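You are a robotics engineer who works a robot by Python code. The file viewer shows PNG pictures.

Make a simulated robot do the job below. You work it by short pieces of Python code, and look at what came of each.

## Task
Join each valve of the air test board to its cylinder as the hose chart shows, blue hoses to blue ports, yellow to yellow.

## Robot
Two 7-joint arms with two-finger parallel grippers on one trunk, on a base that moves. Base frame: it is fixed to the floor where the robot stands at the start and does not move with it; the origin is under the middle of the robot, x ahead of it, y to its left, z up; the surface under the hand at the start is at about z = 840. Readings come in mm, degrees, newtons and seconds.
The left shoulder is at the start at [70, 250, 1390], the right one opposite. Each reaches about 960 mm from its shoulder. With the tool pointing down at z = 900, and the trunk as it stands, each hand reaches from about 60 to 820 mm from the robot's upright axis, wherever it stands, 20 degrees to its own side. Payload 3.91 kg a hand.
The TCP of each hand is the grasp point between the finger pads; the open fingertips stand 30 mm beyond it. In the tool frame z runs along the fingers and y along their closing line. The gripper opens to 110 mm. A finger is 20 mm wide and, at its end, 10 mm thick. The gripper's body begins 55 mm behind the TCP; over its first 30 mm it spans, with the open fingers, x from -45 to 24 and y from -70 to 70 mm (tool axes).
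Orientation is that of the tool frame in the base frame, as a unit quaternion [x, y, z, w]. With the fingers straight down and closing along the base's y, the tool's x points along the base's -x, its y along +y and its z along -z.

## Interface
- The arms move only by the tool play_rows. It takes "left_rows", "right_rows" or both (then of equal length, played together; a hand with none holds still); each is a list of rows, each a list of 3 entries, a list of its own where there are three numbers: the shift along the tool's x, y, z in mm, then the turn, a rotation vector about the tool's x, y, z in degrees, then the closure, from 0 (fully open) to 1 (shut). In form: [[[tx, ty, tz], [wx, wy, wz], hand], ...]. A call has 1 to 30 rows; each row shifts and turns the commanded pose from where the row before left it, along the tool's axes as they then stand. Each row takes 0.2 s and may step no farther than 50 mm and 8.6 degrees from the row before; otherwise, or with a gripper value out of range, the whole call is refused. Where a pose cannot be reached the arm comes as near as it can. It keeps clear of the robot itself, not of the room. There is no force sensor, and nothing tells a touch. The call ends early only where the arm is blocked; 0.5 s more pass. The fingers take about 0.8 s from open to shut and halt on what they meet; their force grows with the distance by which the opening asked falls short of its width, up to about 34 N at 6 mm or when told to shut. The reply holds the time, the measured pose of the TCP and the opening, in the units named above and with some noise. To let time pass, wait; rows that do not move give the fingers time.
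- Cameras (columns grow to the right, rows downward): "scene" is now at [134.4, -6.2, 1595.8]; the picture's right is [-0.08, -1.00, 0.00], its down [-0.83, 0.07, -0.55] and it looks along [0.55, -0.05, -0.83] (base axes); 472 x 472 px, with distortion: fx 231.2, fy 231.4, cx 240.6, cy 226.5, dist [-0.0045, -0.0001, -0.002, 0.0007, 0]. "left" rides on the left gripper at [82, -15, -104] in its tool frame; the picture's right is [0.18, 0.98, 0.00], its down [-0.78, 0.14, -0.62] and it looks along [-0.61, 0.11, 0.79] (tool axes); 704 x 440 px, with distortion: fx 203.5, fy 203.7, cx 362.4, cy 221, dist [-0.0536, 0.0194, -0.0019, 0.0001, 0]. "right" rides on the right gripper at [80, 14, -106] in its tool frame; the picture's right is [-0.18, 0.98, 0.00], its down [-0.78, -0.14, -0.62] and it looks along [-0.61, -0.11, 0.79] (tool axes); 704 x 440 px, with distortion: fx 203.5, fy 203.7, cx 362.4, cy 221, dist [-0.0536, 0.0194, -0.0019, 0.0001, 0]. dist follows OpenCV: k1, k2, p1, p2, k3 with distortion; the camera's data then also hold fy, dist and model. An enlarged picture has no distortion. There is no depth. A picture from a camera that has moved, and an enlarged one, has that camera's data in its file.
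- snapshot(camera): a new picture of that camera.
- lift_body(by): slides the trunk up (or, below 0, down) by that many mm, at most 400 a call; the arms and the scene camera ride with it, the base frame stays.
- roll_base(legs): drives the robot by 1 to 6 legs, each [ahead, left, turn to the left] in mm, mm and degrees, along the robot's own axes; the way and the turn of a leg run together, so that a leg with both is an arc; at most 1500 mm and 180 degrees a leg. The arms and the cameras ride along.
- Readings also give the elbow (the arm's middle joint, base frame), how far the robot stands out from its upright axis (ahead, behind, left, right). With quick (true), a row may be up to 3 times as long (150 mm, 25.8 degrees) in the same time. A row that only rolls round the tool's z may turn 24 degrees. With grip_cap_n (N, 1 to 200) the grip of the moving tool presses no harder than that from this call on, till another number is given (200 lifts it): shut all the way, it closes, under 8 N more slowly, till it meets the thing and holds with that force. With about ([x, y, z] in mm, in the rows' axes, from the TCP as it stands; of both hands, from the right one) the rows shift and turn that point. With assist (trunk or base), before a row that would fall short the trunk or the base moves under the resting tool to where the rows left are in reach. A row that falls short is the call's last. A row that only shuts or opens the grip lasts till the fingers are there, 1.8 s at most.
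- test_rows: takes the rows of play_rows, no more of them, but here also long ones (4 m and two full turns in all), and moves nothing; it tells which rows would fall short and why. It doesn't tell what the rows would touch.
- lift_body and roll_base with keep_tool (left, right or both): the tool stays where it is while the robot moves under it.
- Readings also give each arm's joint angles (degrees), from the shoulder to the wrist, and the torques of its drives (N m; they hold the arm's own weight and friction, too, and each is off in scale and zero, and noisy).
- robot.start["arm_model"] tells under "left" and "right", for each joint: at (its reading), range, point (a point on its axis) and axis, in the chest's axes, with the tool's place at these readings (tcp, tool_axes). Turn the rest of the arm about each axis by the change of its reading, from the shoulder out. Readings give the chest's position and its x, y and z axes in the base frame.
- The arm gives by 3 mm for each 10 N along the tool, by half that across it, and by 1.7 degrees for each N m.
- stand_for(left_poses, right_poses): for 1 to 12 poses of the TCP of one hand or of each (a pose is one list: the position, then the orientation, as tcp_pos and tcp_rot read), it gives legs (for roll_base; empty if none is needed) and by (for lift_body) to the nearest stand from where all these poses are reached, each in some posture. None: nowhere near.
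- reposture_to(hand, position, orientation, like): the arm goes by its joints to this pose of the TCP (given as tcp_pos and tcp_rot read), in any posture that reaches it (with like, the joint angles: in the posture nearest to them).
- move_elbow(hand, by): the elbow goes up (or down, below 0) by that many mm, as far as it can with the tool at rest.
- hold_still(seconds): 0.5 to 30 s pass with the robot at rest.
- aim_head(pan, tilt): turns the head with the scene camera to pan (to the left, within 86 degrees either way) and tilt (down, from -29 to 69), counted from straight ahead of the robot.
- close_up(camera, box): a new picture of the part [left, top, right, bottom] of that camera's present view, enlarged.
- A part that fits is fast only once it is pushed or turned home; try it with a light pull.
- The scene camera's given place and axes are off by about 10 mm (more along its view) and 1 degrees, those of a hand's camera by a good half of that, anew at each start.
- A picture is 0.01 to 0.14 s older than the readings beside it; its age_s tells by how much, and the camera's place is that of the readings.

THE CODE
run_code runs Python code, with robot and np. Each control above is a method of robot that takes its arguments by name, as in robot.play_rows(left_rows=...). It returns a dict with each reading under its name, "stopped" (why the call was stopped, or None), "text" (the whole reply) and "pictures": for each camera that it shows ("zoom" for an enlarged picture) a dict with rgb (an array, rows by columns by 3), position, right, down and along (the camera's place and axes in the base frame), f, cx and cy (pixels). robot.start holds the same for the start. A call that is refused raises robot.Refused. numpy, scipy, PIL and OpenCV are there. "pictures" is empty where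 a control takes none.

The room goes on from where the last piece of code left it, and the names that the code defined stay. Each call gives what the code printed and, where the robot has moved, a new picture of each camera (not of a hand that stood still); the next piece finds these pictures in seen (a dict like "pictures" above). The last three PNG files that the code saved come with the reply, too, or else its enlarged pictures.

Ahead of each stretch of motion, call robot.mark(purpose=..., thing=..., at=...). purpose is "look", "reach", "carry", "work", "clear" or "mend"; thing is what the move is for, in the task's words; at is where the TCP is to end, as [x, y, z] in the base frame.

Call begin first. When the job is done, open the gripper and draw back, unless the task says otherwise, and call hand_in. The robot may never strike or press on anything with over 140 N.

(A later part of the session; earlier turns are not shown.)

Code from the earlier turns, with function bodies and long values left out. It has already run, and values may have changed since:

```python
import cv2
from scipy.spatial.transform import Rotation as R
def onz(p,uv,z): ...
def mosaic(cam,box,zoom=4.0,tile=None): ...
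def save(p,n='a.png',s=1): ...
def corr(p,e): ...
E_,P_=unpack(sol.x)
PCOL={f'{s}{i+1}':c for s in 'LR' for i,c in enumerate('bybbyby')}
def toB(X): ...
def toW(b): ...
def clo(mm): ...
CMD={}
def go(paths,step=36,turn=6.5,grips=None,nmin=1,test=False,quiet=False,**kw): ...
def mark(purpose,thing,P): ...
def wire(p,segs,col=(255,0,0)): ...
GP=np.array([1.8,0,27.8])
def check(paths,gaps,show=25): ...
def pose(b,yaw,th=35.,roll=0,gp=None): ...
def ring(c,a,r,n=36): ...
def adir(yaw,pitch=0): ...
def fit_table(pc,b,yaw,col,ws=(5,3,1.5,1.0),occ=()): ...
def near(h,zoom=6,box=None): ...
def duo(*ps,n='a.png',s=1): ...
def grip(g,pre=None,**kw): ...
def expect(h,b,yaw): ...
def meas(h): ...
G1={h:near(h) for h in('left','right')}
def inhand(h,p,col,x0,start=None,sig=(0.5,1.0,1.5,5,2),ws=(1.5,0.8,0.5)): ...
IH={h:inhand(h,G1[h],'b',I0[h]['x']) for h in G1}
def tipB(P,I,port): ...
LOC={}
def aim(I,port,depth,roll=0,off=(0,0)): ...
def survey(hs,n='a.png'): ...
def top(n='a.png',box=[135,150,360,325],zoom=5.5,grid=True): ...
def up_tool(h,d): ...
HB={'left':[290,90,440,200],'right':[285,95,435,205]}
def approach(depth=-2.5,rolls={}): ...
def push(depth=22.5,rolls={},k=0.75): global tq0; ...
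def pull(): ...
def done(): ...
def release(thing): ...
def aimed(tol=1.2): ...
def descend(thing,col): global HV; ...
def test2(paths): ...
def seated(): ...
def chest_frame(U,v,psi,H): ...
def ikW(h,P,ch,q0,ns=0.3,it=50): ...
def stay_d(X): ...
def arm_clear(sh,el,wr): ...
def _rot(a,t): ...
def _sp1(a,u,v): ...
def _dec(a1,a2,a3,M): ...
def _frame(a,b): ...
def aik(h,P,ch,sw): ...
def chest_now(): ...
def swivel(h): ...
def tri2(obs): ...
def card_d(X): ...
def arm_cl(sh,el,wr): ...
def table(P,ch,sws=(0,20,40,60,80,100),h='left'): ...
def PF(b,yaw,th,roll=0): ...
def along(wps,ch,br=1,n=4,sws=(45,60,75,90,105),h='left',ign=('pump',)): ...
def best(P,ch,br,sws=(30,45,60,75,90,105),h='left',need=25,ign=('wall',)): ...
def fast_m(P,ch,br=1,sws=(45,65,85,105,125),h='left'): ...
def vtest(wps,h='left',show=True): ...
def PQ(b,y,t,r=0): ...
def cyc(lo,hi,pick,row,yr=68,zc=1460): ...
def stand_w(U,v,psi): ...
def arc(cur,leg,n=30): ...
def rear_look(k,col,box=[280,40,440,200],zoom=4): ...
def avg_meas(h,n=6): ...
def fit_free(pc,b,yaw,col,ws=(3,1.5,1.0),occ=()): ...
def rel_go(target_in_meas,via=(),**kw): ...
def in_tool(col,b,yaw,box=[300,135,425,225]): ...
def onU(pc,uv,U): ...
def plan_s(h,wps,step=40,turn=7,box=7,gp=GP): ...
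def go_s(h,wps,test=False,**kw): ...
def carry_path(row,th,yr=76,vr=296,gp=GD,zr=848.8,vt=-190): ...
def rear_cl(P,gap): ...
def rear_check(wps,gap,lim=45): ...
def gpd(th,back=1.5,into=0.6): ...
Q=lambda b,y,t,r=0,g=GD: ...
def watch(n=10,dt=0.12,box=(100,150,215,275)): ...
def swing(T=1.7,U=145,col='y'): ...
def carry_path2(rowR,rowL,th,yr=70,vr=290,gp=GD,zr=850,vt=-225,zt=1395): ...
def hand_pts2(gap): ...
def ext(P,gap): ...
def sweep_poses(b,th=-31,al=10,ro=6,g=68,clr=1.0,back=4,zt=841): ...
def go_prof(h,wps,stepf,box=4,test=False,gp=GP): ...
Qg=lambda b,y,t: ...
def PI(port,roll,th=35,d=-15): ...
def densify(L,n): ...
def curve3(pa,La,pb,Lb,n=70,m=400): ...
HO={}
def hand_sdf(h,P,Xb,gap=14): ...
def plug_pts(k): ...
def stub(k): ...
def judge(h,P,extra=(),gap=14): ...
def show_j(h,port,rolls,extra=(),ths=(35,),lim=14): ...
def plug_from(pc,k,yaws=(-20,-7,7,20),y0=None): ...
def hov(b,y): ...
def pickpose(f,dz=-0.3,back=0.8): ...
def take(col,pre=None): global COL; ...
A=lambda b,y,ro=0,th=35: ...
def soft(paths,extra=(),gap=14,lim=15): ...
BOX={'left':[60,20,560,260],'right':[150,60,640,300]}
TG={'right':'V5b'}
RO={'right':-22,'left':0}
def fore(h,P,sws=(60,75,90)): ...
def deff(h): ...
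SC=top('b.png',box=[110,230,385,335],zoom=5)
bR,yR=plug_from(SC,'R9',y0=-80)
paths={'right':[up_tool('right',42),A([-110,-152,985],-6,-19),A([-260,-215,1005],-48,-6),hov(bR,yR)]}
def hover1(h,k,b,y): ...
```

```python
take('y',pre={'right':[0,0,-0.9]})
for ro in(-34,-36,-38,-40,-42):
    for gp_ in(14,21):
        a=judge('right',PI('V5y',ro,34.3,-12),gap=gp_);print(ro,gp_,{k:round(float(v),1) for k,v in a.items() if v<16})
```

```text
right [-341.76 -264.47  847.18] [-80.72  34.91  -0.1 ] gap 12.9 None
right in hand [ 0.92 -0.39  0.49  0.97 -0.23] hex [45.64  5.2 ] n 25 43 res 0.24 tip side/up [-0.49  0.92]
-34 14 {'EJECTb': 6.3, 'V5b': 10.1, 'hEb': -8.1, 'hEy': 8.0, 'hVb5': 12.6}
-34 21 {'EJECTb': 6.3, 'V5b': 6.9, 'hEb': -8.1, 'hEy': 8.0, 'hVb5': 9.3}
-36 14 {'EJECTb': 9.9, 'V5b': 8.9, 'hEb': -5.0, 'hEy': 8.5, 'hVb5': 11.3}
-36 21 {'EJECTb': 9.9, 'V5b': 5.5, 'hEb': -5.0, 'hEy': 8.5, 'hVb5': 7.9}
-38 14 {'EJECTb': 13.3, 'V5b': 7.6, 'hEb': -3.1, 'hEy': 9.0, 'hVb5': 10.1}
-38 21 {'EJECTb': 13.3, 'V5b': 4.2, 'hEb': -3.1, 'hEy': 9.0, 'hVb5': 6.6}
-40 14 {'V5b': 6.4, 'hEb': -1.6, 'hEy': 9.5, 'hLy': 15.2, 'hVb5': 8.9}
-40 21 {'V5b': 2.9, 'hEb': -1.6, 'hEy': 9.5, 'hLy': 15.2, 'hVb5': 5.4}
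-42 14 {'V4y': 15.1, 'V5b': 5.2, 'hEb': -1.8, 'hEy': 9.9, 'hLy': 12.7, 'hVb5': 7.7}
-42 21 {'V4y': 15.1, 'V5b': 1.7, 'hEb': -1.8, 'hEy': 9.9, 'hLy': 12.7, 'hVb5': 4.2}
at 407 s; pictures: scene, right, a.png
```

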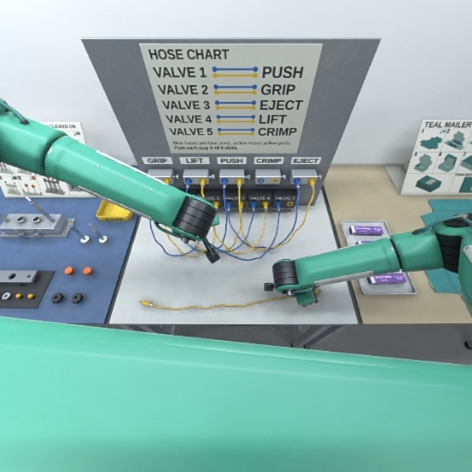

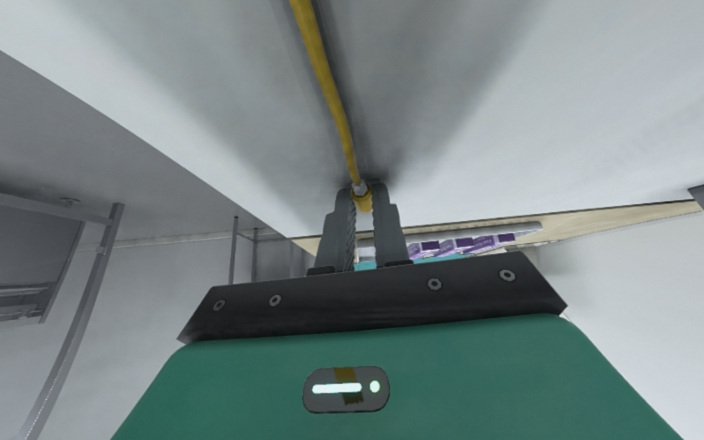

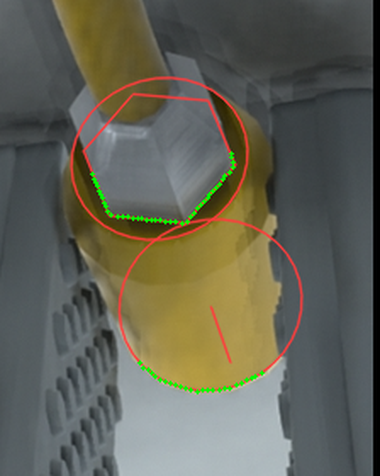

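```python
TG={'right':'V5y'};RO={'right':-38,'left':0}
PA={'right':aim(IH['right'],'V5y',-14,RO['right'])};print(toB(PA['right'][0]+PA['right'][1]@GP).round(1))
for mids in([A([-285,-235,985],-50,-3),A([-185,-185,1015],-16,-17),A([-90,-172,962],-2,-36)],[A([-280,-240,985],-45,-3),A([-175,-180,1015],-10,-16),A([-85,-172,960],0,-36)],[A([-280,-240,985],-45,-3),A([-175,-175,1015],-8,-16),A([-88,-165,965],0,-33),A([-50,-198,922],0,-38)]):
    paths={'right':[A([-337,-260,905],-77)]+mids+[PA['right']]}
    check(paths,{'right':14});soft(paths);test2(paths)
```

```text
[ -40.4 -220.1  899.6]
clear {('right', 'table'): (-0.5, 0.0), ('right', 'EJECTb'): (13.1, 1.0), ('right', 'V5b'): (5.3, 0.98)} hands 31
near {('right', 'V5b'): (11, 0.96), ('right', 'hEb'): (-11, 1.0), ('right', 'hVb5'): (12, 1.0), ('right', 'table'): (-1, 0.0)}
every row is in reach
clear {('right', 'table'): (-0.5, 0.0), ('right', 'EJECTb'): (13.1, 1.0), ('right', 'V5b'): (5.1, 0.93)} hands 38
near {('right', 'V5b'): (11, 0.96), ('right', 'hEb'): (-11, 1.0), ('right', 'hVb5'): (12, 1.0), ('right', 'table'): (-1, 0.0)}
every row is in reach
clear {('right', 'table'): (-0.5, 0.0), ('right', 'EJECTb'): (13.1, 1.0), ('right', 'V5b'): (5.0, 0.98)} hands 39
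near {('right', 'V5b'): (11, 0.96), ('right', 'hEb'): (-11, 1.0), ('right', 'hVb5'): (12, 1.0), ('right', 'table'): (-1, 0.0)}
every row is in reach
at 407 s; pictures: scene
```

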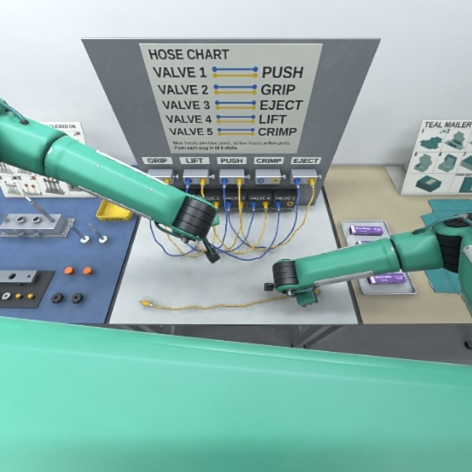

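```python
PA={'right':aim(IH['right'],'V5y',-12,RO['right'])}
paths={'right':[A([-337,-260,905],-77),A([-280,-243,985],-45,-3),A([-175,-184,1013],-10,-16),A([-85,-172,960],0,-36),PA['right']]}
mark('carry','yellow hose to VALVE 5',PA['right']);r=go(paths,step=24,turn=6)
survey(TG);save(mosaic('scene',[130,140,350,330],4),'b.png')
```

```text
right 25 rows [ -37.02 -218.27  899.39] [  0.46  34.45 -37.79] lag [ 1.41  1.85 -0.22] gap 12.9 q [  80.    6. -133.   71. -137.   70. -100.]
right in hand [ 0.75 -0.36  0.67  1.53 -0.01] hex [-14.51   5.12] n 25 43 res 0.31 tip side/up [-0.36  1.35]
right ports V5b V5y corr [-1.21 -0.89  0.19  0.09 -0.11 -0.01] rms 0.33
   V5y tip [-11.28   0.27  -0.01] yaw/pitch [0.9  0.76] | cmd tip [-12.17   0.36   0.26]
at 412 s; pictures: scene, right, a.png, b.png
```

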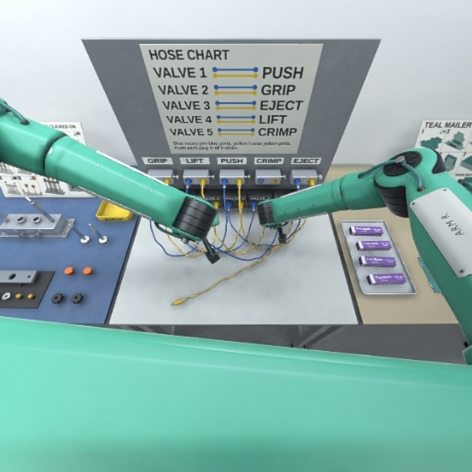

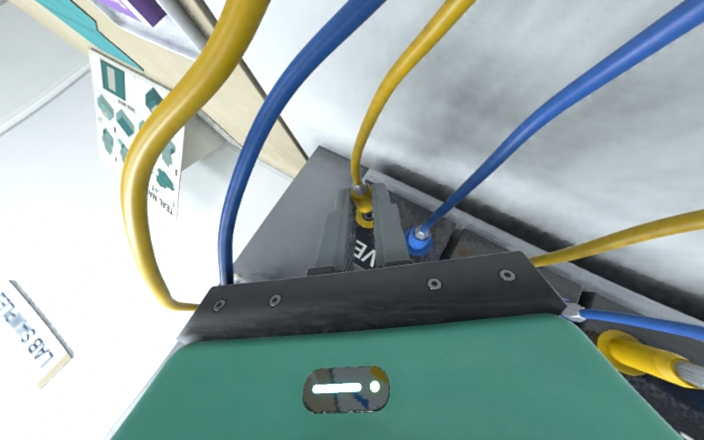

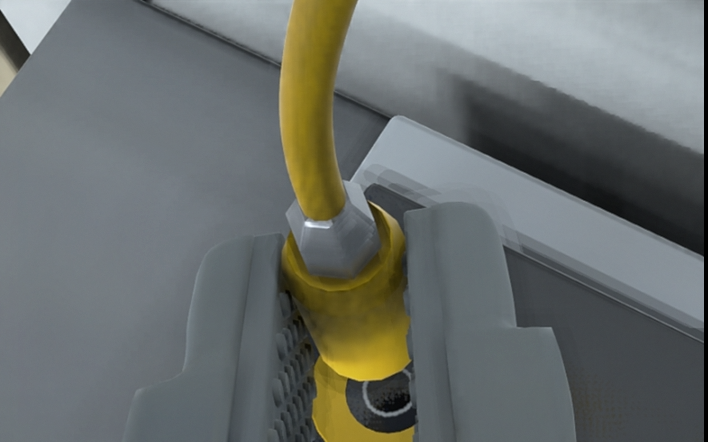

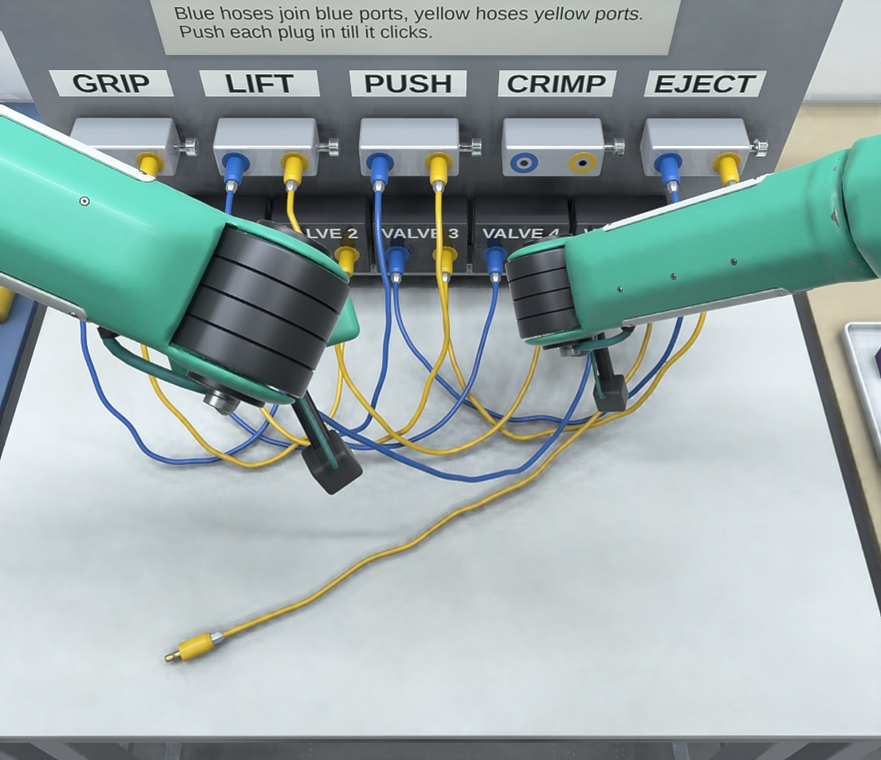

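```python
approach(rolls=RO)
if aimed():
    push(rolls=RO)
    if seated(): pull()
```

```text
right 2 rows [ -29.42 -218.84  899.75] [ -0.19  34.47 -38.35] lag [-0.66  1.41  0.27] gap 12.9 q [  79.    5. -133.   68. -136.   70. -102.]
right in hand [ 0.57 -0.34  0.76  1.57 -0.03] hex [45.23  5.13] n 25 43 res 0.23 tip side/up [-0.35  1.46]
right ports V5b corr [-0.68 -1.04  0.19  0.09 -0.08 -0.02] rms 0.41
   V5y tip [-3.66  0.22 -0.13] yaw/pitch [0.35 0.8 ] | cmd tip [-2.68  0.08  0.08]
right 9 rows [ -13.52 -218.73  899.74] [  0.2   33.83 -38.17] lag [-9.94  1.59  0.22] gap 12.9 q [  77.    5. -129.   64. -138.   70. -107.]
right force [19.1 -0.  -2.9]
right in hand [ 0.36 -0.37  0.68  1.99 -0.18] hex [-14.42   5.11] n 25 43 res 0.24 tip side/up [-0.45  1.56]
right ports V5b corr [-0.95 -1.84  0.21  0.09 -0.08 -0.02] rms 0.26
   V5y tip [12.83  0.23  0.25] yaw/pitch [0.27 0.69] | cmd tip [22.27  0.24  0.56]
depths [np.float64(13.1)]
right 4 rows [ -11.36 -220.75  900.97] [  0.15  34.   -38.39] lag [ 5.67 -0.43  1.45] gap 12.9 q [  77.    6. -129.   65. -138.   70. -106.]
right force [-5.6  0.3  0.4]
right in hand [ 0.18 -0.37  0.69  2.01 -0.19] hex [45.45  5.12] n 25 43 res 0.22 tip side/up [-0.45  1.59]
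right ports V5b corr [ 1.07 -0.96 -0.14  0.07  0.08 -0.02] rms 0.24
   V5y tip [14.02  0.22  0.07] yaw/pitch [0.65 0.8 ] | cmd tip [ 8.67 -0.08  0.16]
at 417 s; pictures: scene, right, a.png
```

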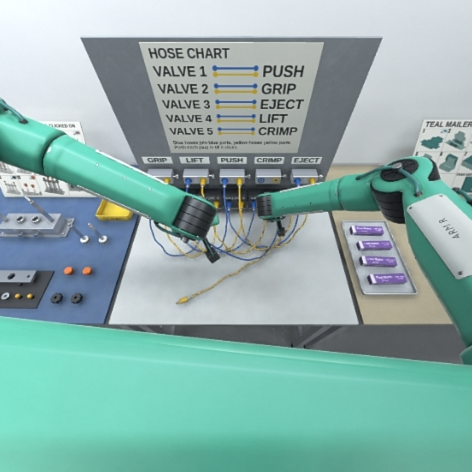

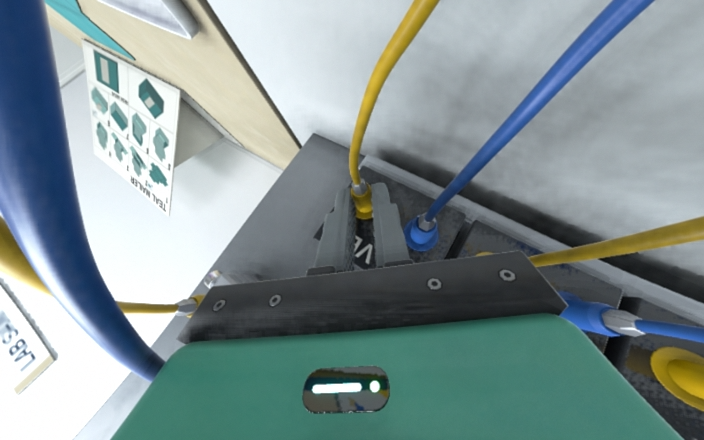

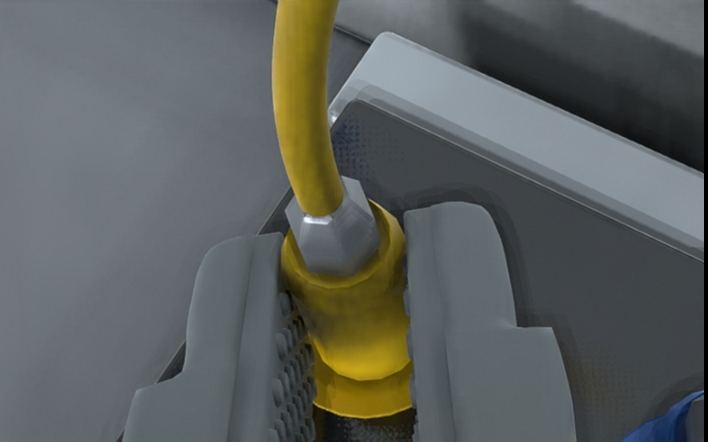

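```python
done();COL='b'
G1['left']=near('left');IH['left']=inhand('left',G1['left'],'b',IH['left']['x'],ws=(1.5,1.0,0.5));duo(IH['left']['im'],s=1.5)
mark('clear','plug in VALVE 5 yellow',up_tool('right',42));r=grip({'right':clo(21)})
p,Rt=CMD['right'];m,Rm=meas('right');CMD['right']=((p+m)/2,R.from_matrix([Rt,Rm]).mean().as_matrix())
TG={'left':'CRIMPb'};RO={'left':0};PA={'left':aim(IH['left'],'CRIMPb',-14,0)}
paths={'right':[up_tool('right',45),A([-100,-172,985],0,-33),A([-200,-235,1070],-8,-12),A([-300,-340,1120],-15,0,25)],
       'left':[A([-212,85,1064],18),A([-185,5,1072],10),A([-120,-78,1058],2),PA['left']]}
check(paths,{'left':14,'right':21});soft(paths,gap=21);test2(paths)
```

```text
left in hand [0.54 0.31 0.72 0.67 0.63] hex [7.27 5.13] n 29 43 res 0.41 tip side/up [0.6  1.02]
right [ -16.65 -219.57  899.11] [  0.25  33.96 -38.41] gap 21.1 None
clear {('right', 'valves'): (5.8, 0.0), ('right', 'cyl'): (24.1, 0.0), ('right', 'EJECTb'): (10.4, 0.0), ('right', 'V4y'): (19.1, 0.0), ('right', 'V5b'): (-0.0, 0.0), ('right', 'V5y'): (-1.0, 0.0)} hands 1
near {('right', 'EJECTb'): (14, 0.0), ('right', 'V5b'): (4, 0.0), ('right', 'V5y'): (2, 0.03), ('right', 'hEb'): (-3, 0.0), ('right', 'hEy'): (11, 0.0), ('right', 'hVb5'): (6, 0.0), ('left', 'hVb5'): (13, 0.08)}
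left hand would fall short: row 5, 6 (row 5: the arm would meet the other arm; short by 23.0 mm and 2.0 degrees; the last pose is in reach with the trunk moved by -50.0 mm; with assist the robot looks for a place from which the rows are in reach)
right hand would fall short: row 6 (row 6: the arm would meet the other arm; short by 25.0 mm and 4.0 degrees; another posture of the arm reaches the last pose; with assist the robot looks for a place from which the rows are in reach)
at 418 s; pictures: scene, right, a.png
```

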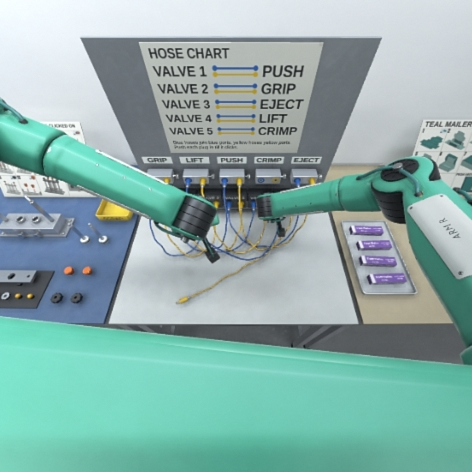

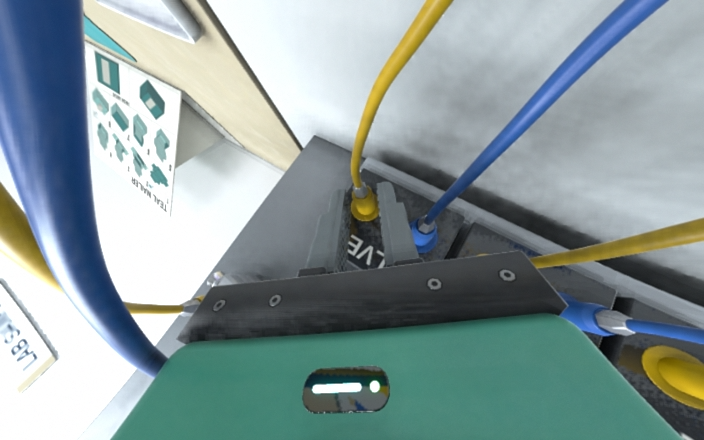

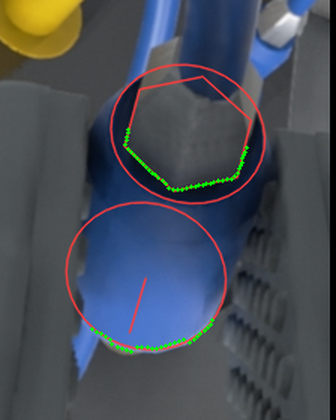

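```python
paths={'right':[up_tool('right',45),A([-100,-172,985],0,-33),A([-180,-225,1060],-4,-14),A([-250,-335,1100],-8,0,28)]}
check(paths,{'right':21});soft(paths,gap=21);test2(paths)
mark('clear','plug in VALVE 5 yellow',paths['right'][-1]);r=go(paths,step=30,turn=6.5)
SC=top('a.png',box=[130,150,360,330],zoom=5)
paths={'left':[A([-190,20,1072],11),A([-120,-76,1058],2),PA['left']]}
check(paths,{'left':14});soft(paths);test2(paths)
```

```text
clear {('right', 'valves'): (5.8, 0.0), ('right', 'cyl'): (24.1, 0.0), ('right', 'EJECTb'): (10.4, 0.0), ('right', 'V4y'): (19.1, 0.0), ('right', 'V5b'): (-0.0, 0.0), ('right', 'V5y'): (-1.0, 0.0)} hands 40
near {('right', 'EJECTb'): (14, 0.0), ('right', 'V5b'): (4, 0.0), ('right', 'V5y'): (2, 0.03), ('right', 'hEb'): (-3, 0.0), ('right', 'hEy'): (11, 0.0), ('right', 'hVb5'): (6, 0.0)}
every row is in reach
right 15 rows [-250.95 -335.5  1101.39] [-8.24 28.    0.25] lag [-0.95 -0.5   1.39] gap 21.1 q [ 101.   61. -120.  132. -130.   66.  -95.]
clear {} hands 140
near {('left', 'hVb5'): (14, 0.07)}
every row is in reach
at 422 s; pictures: scene, right, a.png
```

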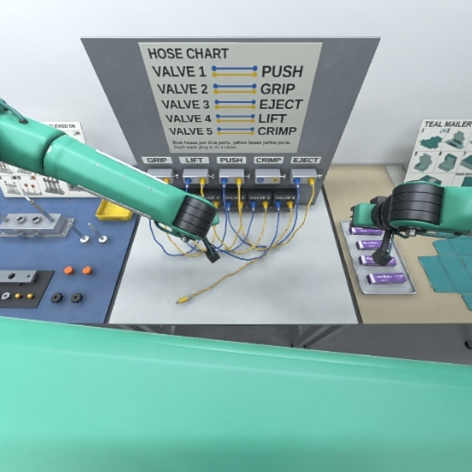

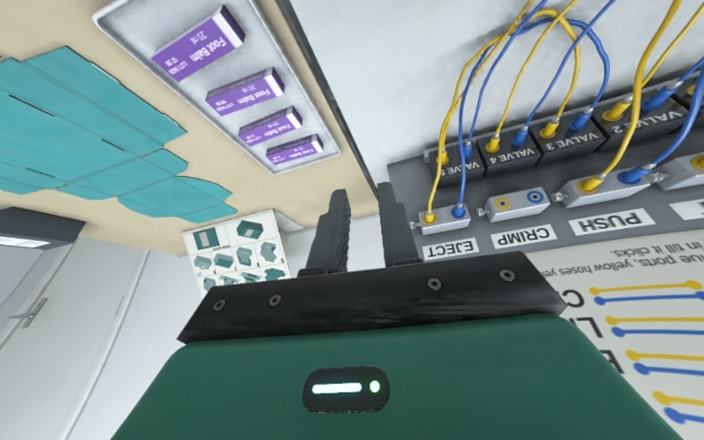

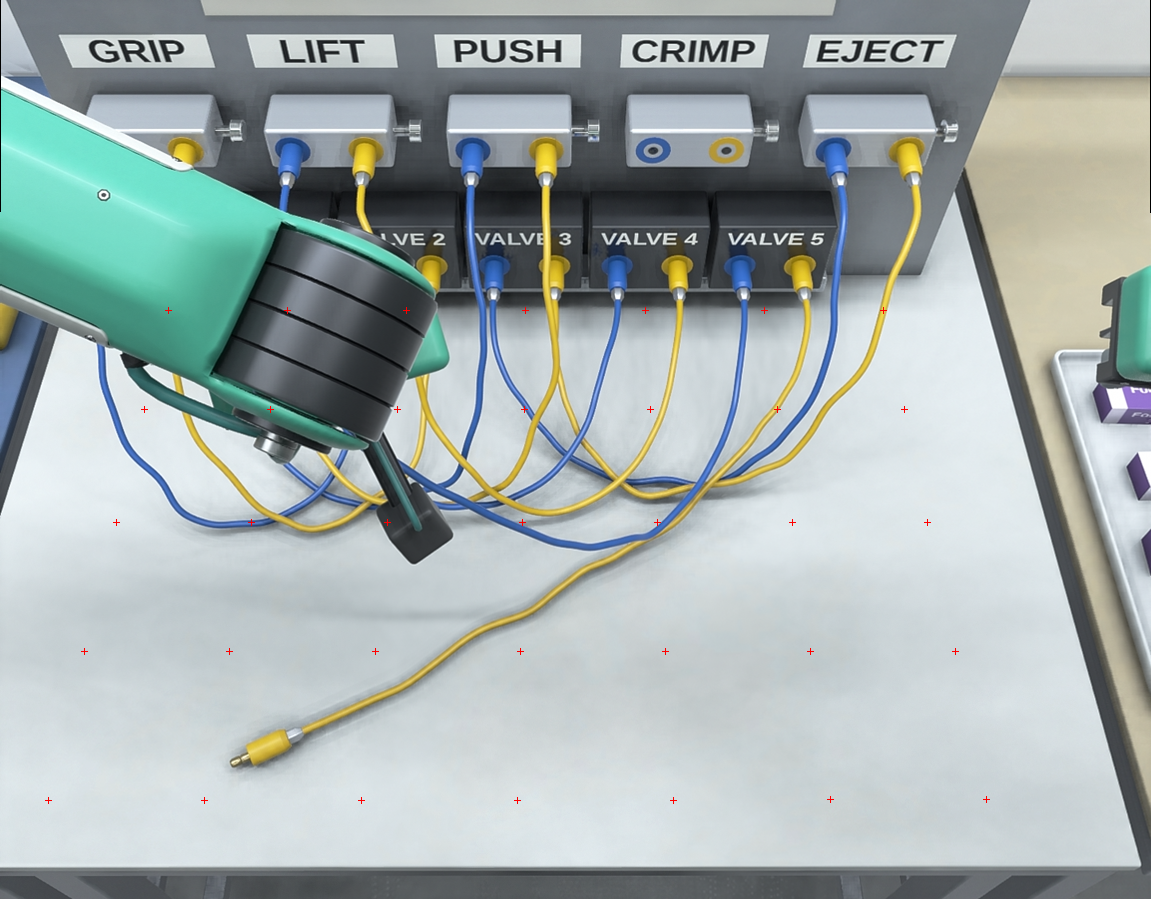

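```python
mark('carry','blue hose to CRIMP',PA['left']);r=go(paths,step=26,turn=6)
BOX['left']=[150,20,660,280];survey(TG);save(mosaic('scene',[130,140,350,330],4),'b.png')
```

```text
left 14 rows [ -40.15  -94.63 1025.87] [-0.67 34.8  -0.13] lag [-0.02 -0.37  1.4 ] gap 13.7 q [  89.    9. -116.   84. -128.   63.  -82.]
left in hand [0.34 0.19 0.99 1.45 0.27] hex [6.94 5.11] n 28 43 res 0.27 tip side/up [0.31 1.64]
left ports CRIMPb CRIMPy EJECTb EJECTy GRIPy LIFTy PUSHb PUSHy V1b V2b V2y V3b V3y V4y V5b V5y corr [-0.23 -0.22  0.62  0.03 -0.05  0.09] rms 0.28
   CRIMPb tip [-13.7   -0.99   1.51] yaw/pitch [-0.47  1.22] | cmd tip [-14.21  -0.29   0.62]
at 426 s; pictures: scene, left, a.png, b.png
```

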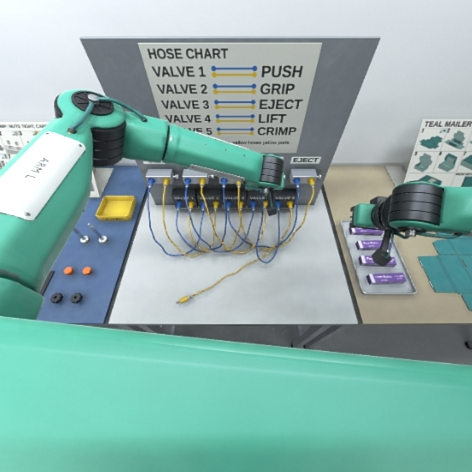

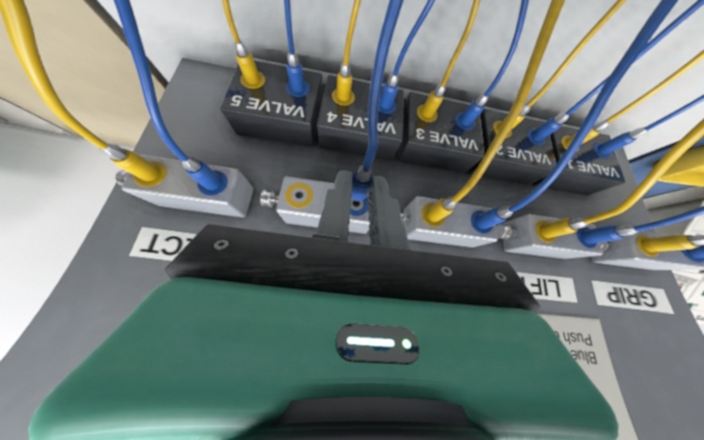

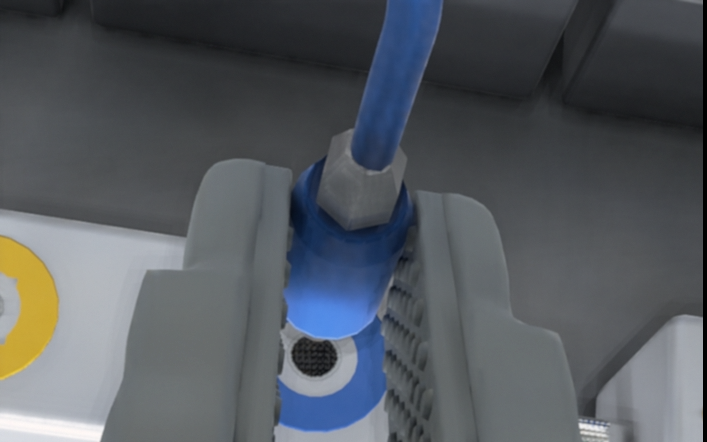

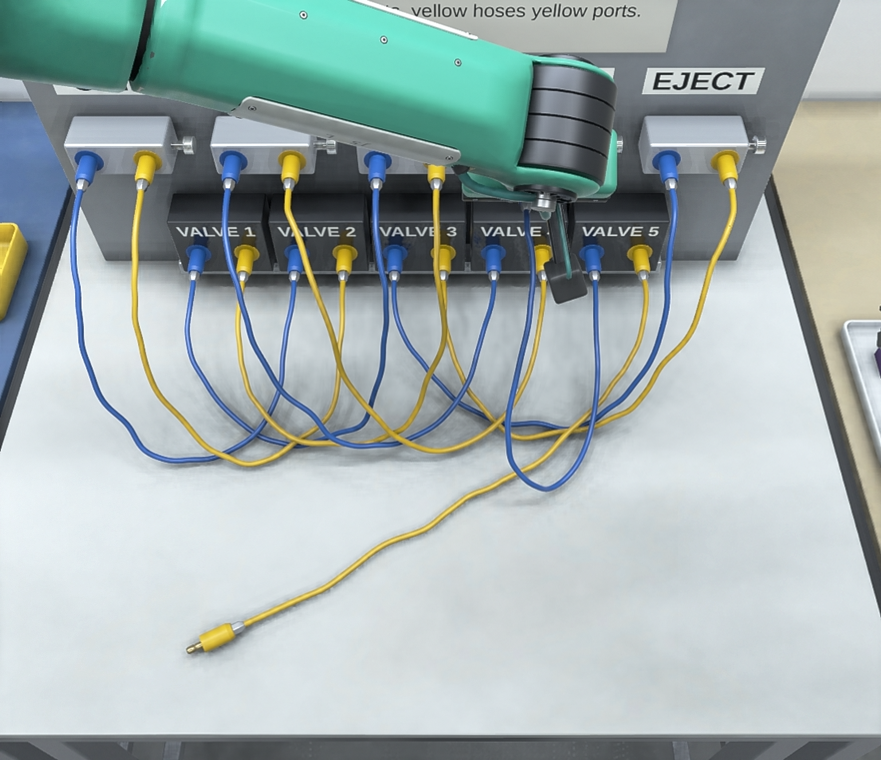

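```python
approach(rolls=RO)
if aimed():
    push(rolls=RO)
    if seated(): pull()
```

```text
left 4 rows [ -28.23  -93.66 1025.26] [-0.15 34.12  0.06] lag [0.21 0.48 1.05] gap 13.7 q [  88.    8. -116.   81. -126.   62.  -84.]
left in hand [0.1  0.14 1.12 1.46 0.15] hex [6.91 5.1 ] n 28 43 res 0.28 tip side/up [0.21 1.77]
left ports CRIMPb CRIMPy EJECTb LIFTy PUSHb PUSHy V1b V2b V3b V3y V4y V5b V5y corr [-0.03 -1.24  0.66 -0.01 -0.13  0.02] rms 0.15
   CRIMPb tip [-2.2  -0.07 -0.13] yaw/pitch [-0.12  0.6 ] | cmd tip [-2.74 -0.1   0.14]
left 9 rows [ -14.59  -93.88 1025.11] [-0.11 33.73  0.12] lag [-11.39   0.22   0.94] gap 13.7 q [  88.    7. -116.   77. -124.   60.  -88.]
left force [18.8 -1.8 -1.8]
left in hand [-0.1   0.16  1.21  2.76  0.23] hex [7.62 5.08] n 29 43 res 0.29 tip side/up [0.26 2.44]
left ports CRIMPy EJECTb LIFTy PUSHb PUSHy V1y V2b V3b V3y V4y V5b V5y corr [-0.15 -0.37  0.71 -0.03 -0.06  0.02] rms 0.13
   CRIMPb tip [11.53  0.01  1.05] yaw/pitch [0.05 1.52] | cmd tip [22.24  0.06  1.17]
depths [np.float64(13.0)]
left 4 rows [ -13.73  -94.48 1025.  ] [-0.19 34.18  0.04] lag [ 4.18 -0.38  0.83] gap 13.7 q [  88.    8. -116.   78. -125.   61.  -86.]
left force [-6.8  1.4  2.8]
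left in hand [-0.26  0.13  1.31  2.82  0.17] hex [8.6  5.07] n 29 43 res 0.29 tip side/up [0.2  2.57]
left ports CRIMPy EJECTb LIFTy PUSHb PUSHy V1y V2b V3b V3y V4y V5b V5y corr [ 0.53 -0.26 -0.03  0.1  -0.02 -0.07] rms 0.13
   CRIMPb tip [11.3  -0.05  1.21] yaw/pitch [-0.03  1.92] | cmd tip [ 7.42 -0.    0.77]
at 430 s; pictures: scene, left, a.png
```

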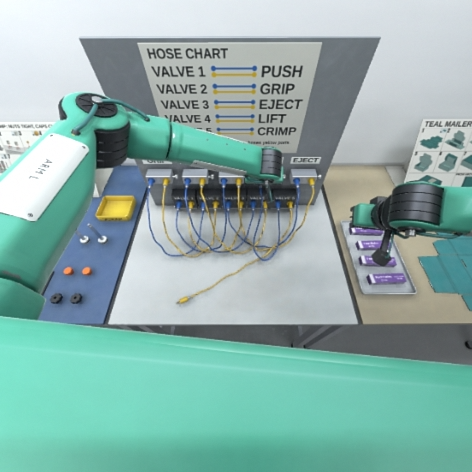

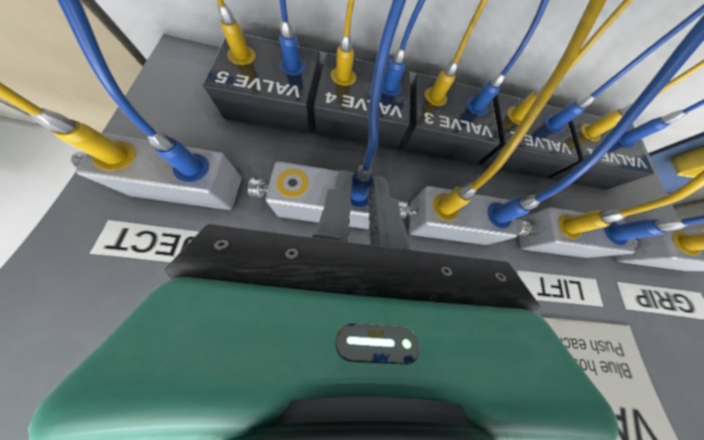

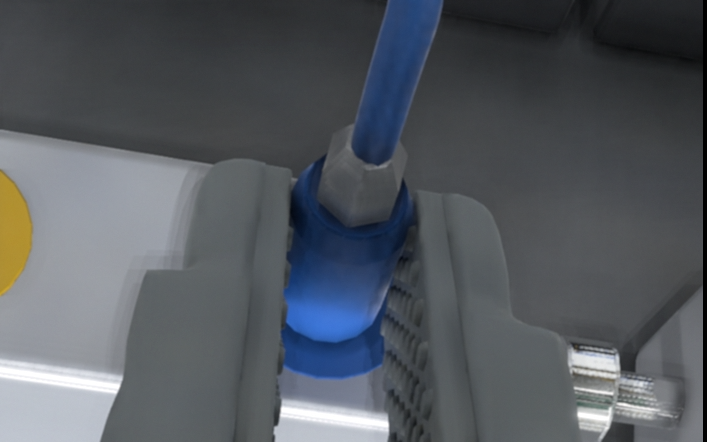

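```python
done();HO.pop('Vb5')
HO['Cb']=densify(np.array([[-40,-94,1025],[-80,-92,1012],[-130,-88,970],[-190,-85,915],[-228,-98,875],[-238,-120,860],[-222,-148,872],[-175,-165,890],[-100,-171,896],[-40,-172,900]]),70)
SC=top('b.png',box=[130,230,360,335],zoom=5)
im=SC['rgb'].astype(int);mk=(im[...,0]-im[...,2]>70);mk[:330]=0;mk[:,330:]=0;d=cv2.distanceTransform(mk.astype(np.uint8),cv2.DIST_L2,5);yy,xx=np.unravel_index(d.argmax(),d.shape)
P_['L9']=onz(SC,[(xx,yy)],848.2)[0];bL,yL=plug_from(SC,'L9',y0=118)
release('plug in CRIMP blue')
paths={'left':[up_tool('left',42),A([-150,-60,1085],14),A([-300,80,1020],72),hov(bL,yL)]}
check(paths,{'left':27});soft(paths,gap=27);test2(paths);print(best(pose(bL,yL),chest_now(),1,ign=('wall','cyl','pump')))
```

```text
L9 [-366.3  160.4  848.2] 116.7 72 0.03 moved [-1.2  1.9  0. ]
left [ -18.75  -94.5  1024.14] [-0.13 33.76 -0.03] gap 26.5 None
clear {('left', 'cyl'): (7.2, 0.0), ('left', 'CRIMPb'): (5.1, 0.0)} hands 130
near {('left', 'CRIMPb'): (6, 0.02), ('left', 'hCb'): (14, 0.0), ('left', 'cyl'): (7, 0.0)}
every row is in reach
(24, 75, [69, 25, -123, 101, -104, 86, 27], 254)
at 431 s; pictures: scene, left, b.png
```

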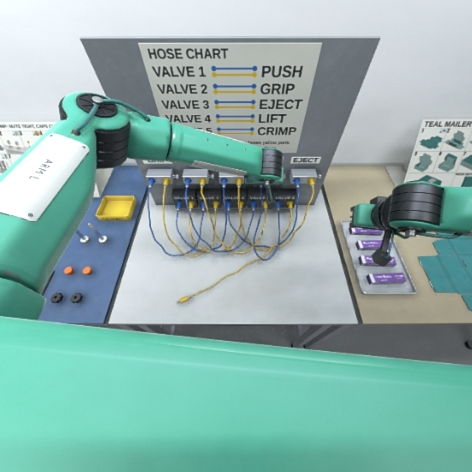

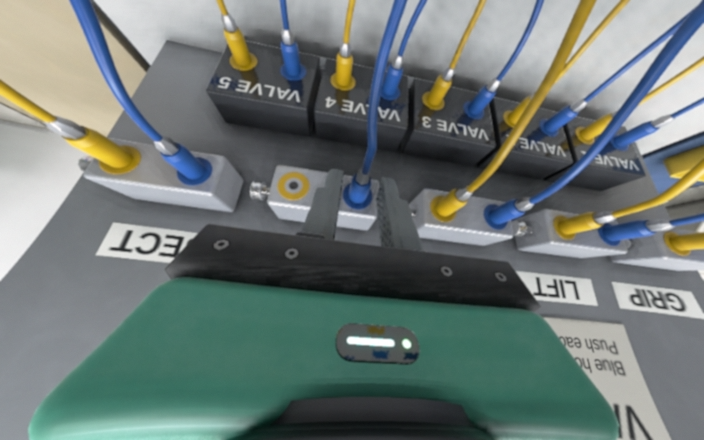

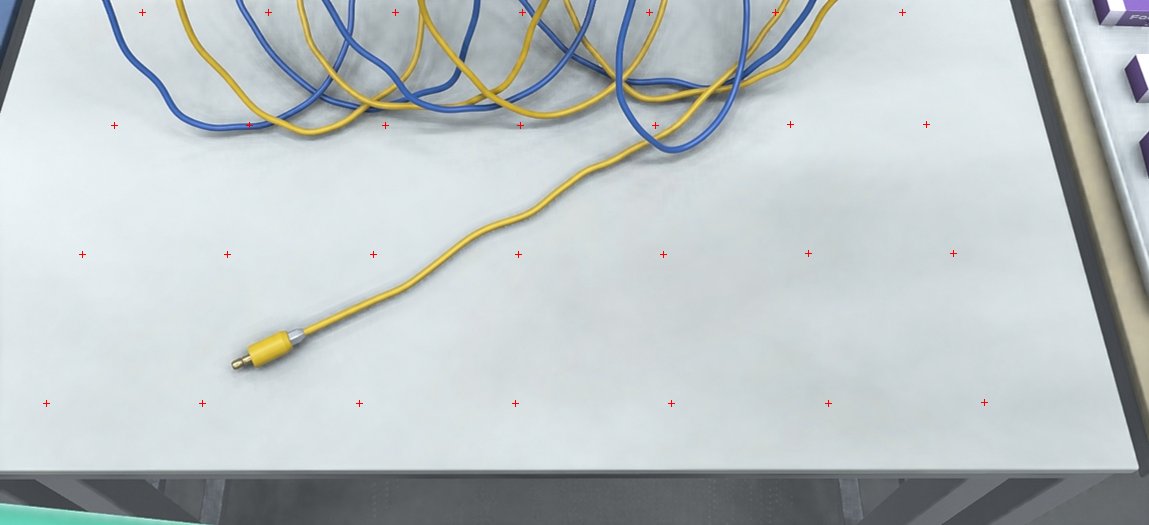

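```python
mark('reach','loose end of the yellow hose for CRIMP',pose(bL,yL));r=go(paths,step=34,turn=7.5)
HV=hover1('left','L9',bL,yL)
```

```text
left 20 rows [-364.37  156.06  885.15] [116.6   34.99  -0.45] lag [-0.79  1.03  0.93] gap 26.5 q [  70.   28. -119.  105. -104.   91.   29.]
L9 [-368.2  162.2  848.2] 116.6 63 0.17 vs scene [-1.9  1.8  0. ]
at 435 s; pictures: scene, left, a.png
```

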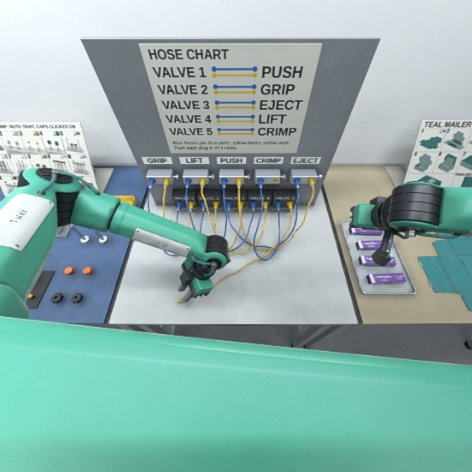

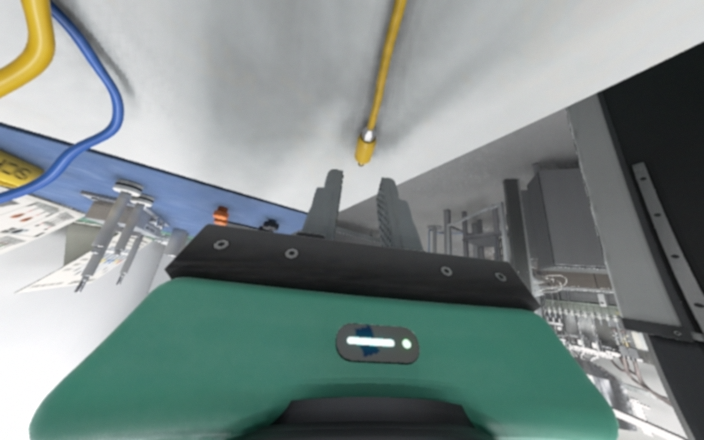

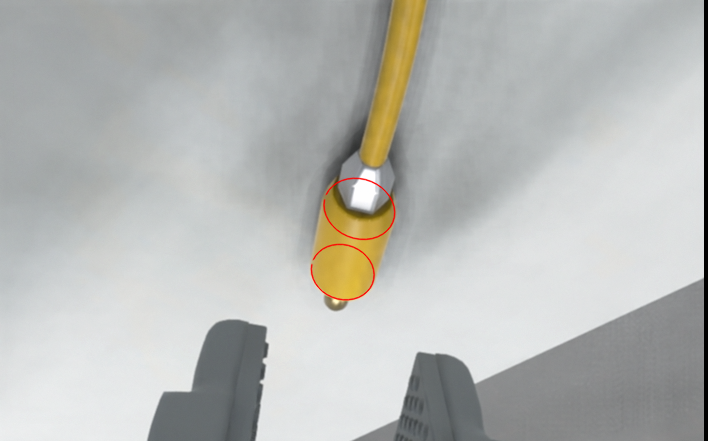

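```python
def pre_look(col):
    ims=[]
    for h in HV:
        m=near(h);ims.append(m)
        try:
            f=fit_table(corr(m,E_[h]),HV[h][0],HV[h][1],col,ws=(2,1.0));print(h,'plug now',f[0].round(1),round(f[1],1),f[2],expect(h,HV[h][0],0).round(2),expect(h,f[0],0).round(2))
        except Exception as e: print('no fit')
    duo(*ims)
descend('loose end of the yellow hose for CRIMP','y')
```

```text
left hand [-363.6  155.6  884.4] plug [-366.6  160.5  848.2]
left 5 rows [-365.98  159.65  847.84] [116.58  34.62  -0.08] lag [ 0.19  0.09 -0.08] gap 26.5 q [  66.   26. -120.  101. -106.   88.   27.]
left plug now [-366.3  161.   848.2] 117.0 37 [1.01 0.   0.38 0.   0.  ] [1.38 0.   0.39 0.   0.  ]
at 437 s; pictures: scene, left, a.png
```

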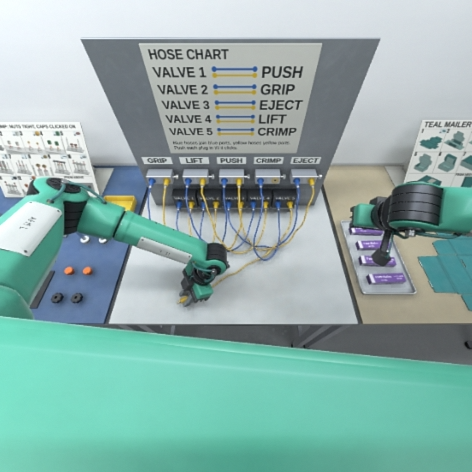

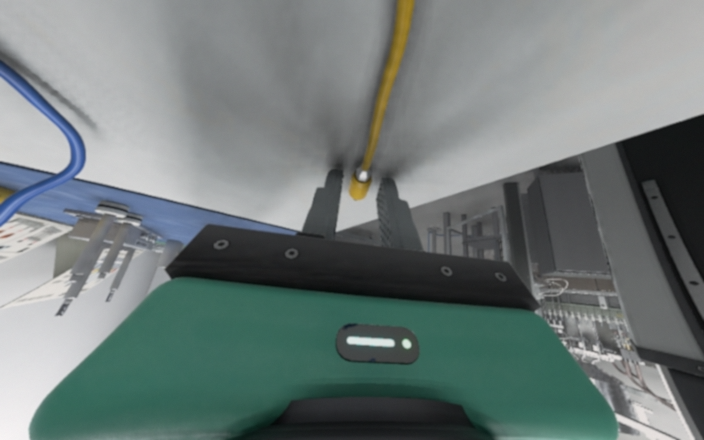

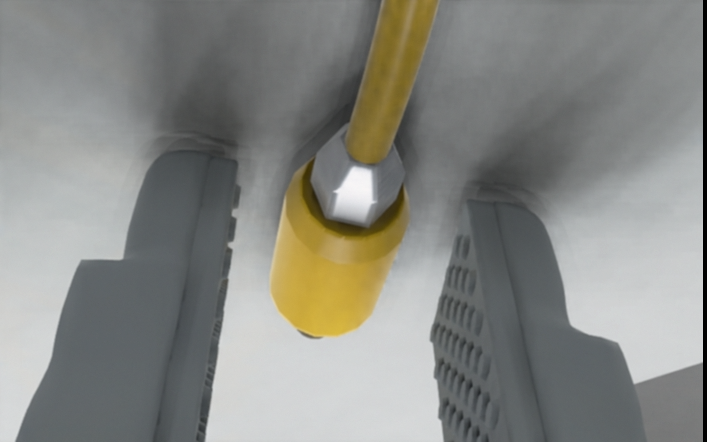

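```python
take('y')
TG={'left':'CRIMPy'};RO={'left':0};PA={'left':aim(IH['left'],'CRIMPy',-14,0)}
paths={'left':[A([-362,140,900],110),A([-350,20,965],72),A([-305,-110,1015],28),A([-215,-152,1055],6),A([-110,-149,1050],0),PA['left']]}
check(paths,{'left':14});soft(paths);test2(paths)
```

```text
left [-366.5   159.47  848.29] [116.62  34.64  -0.12] gap 13.1 None
left in hand [ 0.82  0.17  0.32  1.06 -0.4 ] hex [-25.8    5.07] n 27 43 res 0.19 tip side/up [-0.01  0.79]
clear {('left', 'table'): (0.4, 0.0)} hands 50
near {('left', 'table'): (0, 0.0)}
every row is in reach
at 437 s; pictures: scene, left, a.png
```

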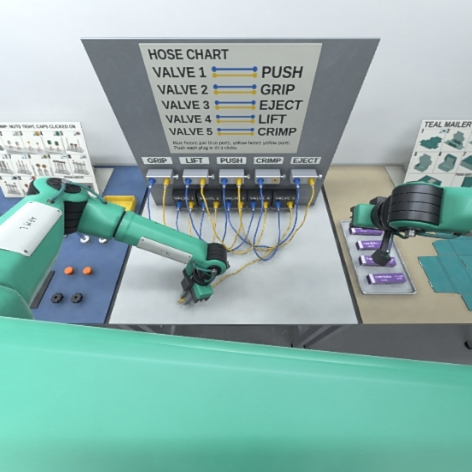

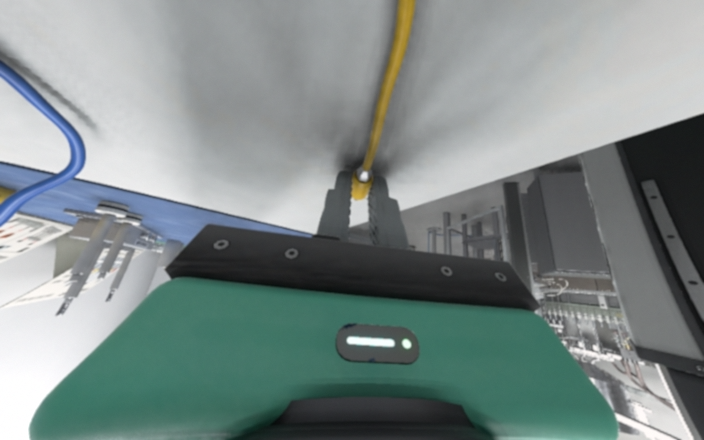

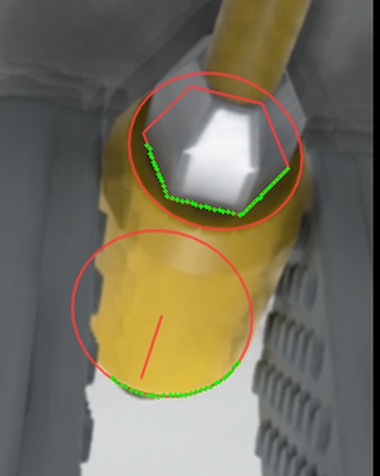

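```python
mark('carry','yellow hose to CRIMP',PA['left']);r=go(paths,step=27,turn=6.5)
survey(TG);save(mosaic('scene',[130,140,350,330],4),'b.png')
```

```text
left 28 rows [ -39.28 -144.16 1023.07] [ 0.47 34.42  0.02] lag [ 1.12  1.96 -1.81] gap 12.9 q [  91.   -0. -121.   76. -121.   60.  -80.]
left in hand [0.84 0.38 0.31 1.34 0.37] hex [34.45  5.04] n 26 43 res 0.2 tip side/up [0.55 0.9 ]
left ports CRIMPy EJECTb EJECTy LIFTy PUSHb PUSHy V1y V2y V3b V3y V4b V5b V5y corr [-0.15 -0.71  0.    0.03 -0.08  0.04] rms 0.15
   CRIMPy tip [-13.05   2.06  -2.47] yaw/pitch [0.75 0.74] | cmd tip [-13.99   0.56   0.11]
at 443 s; pictures: scene, left, a.png, b.png
```

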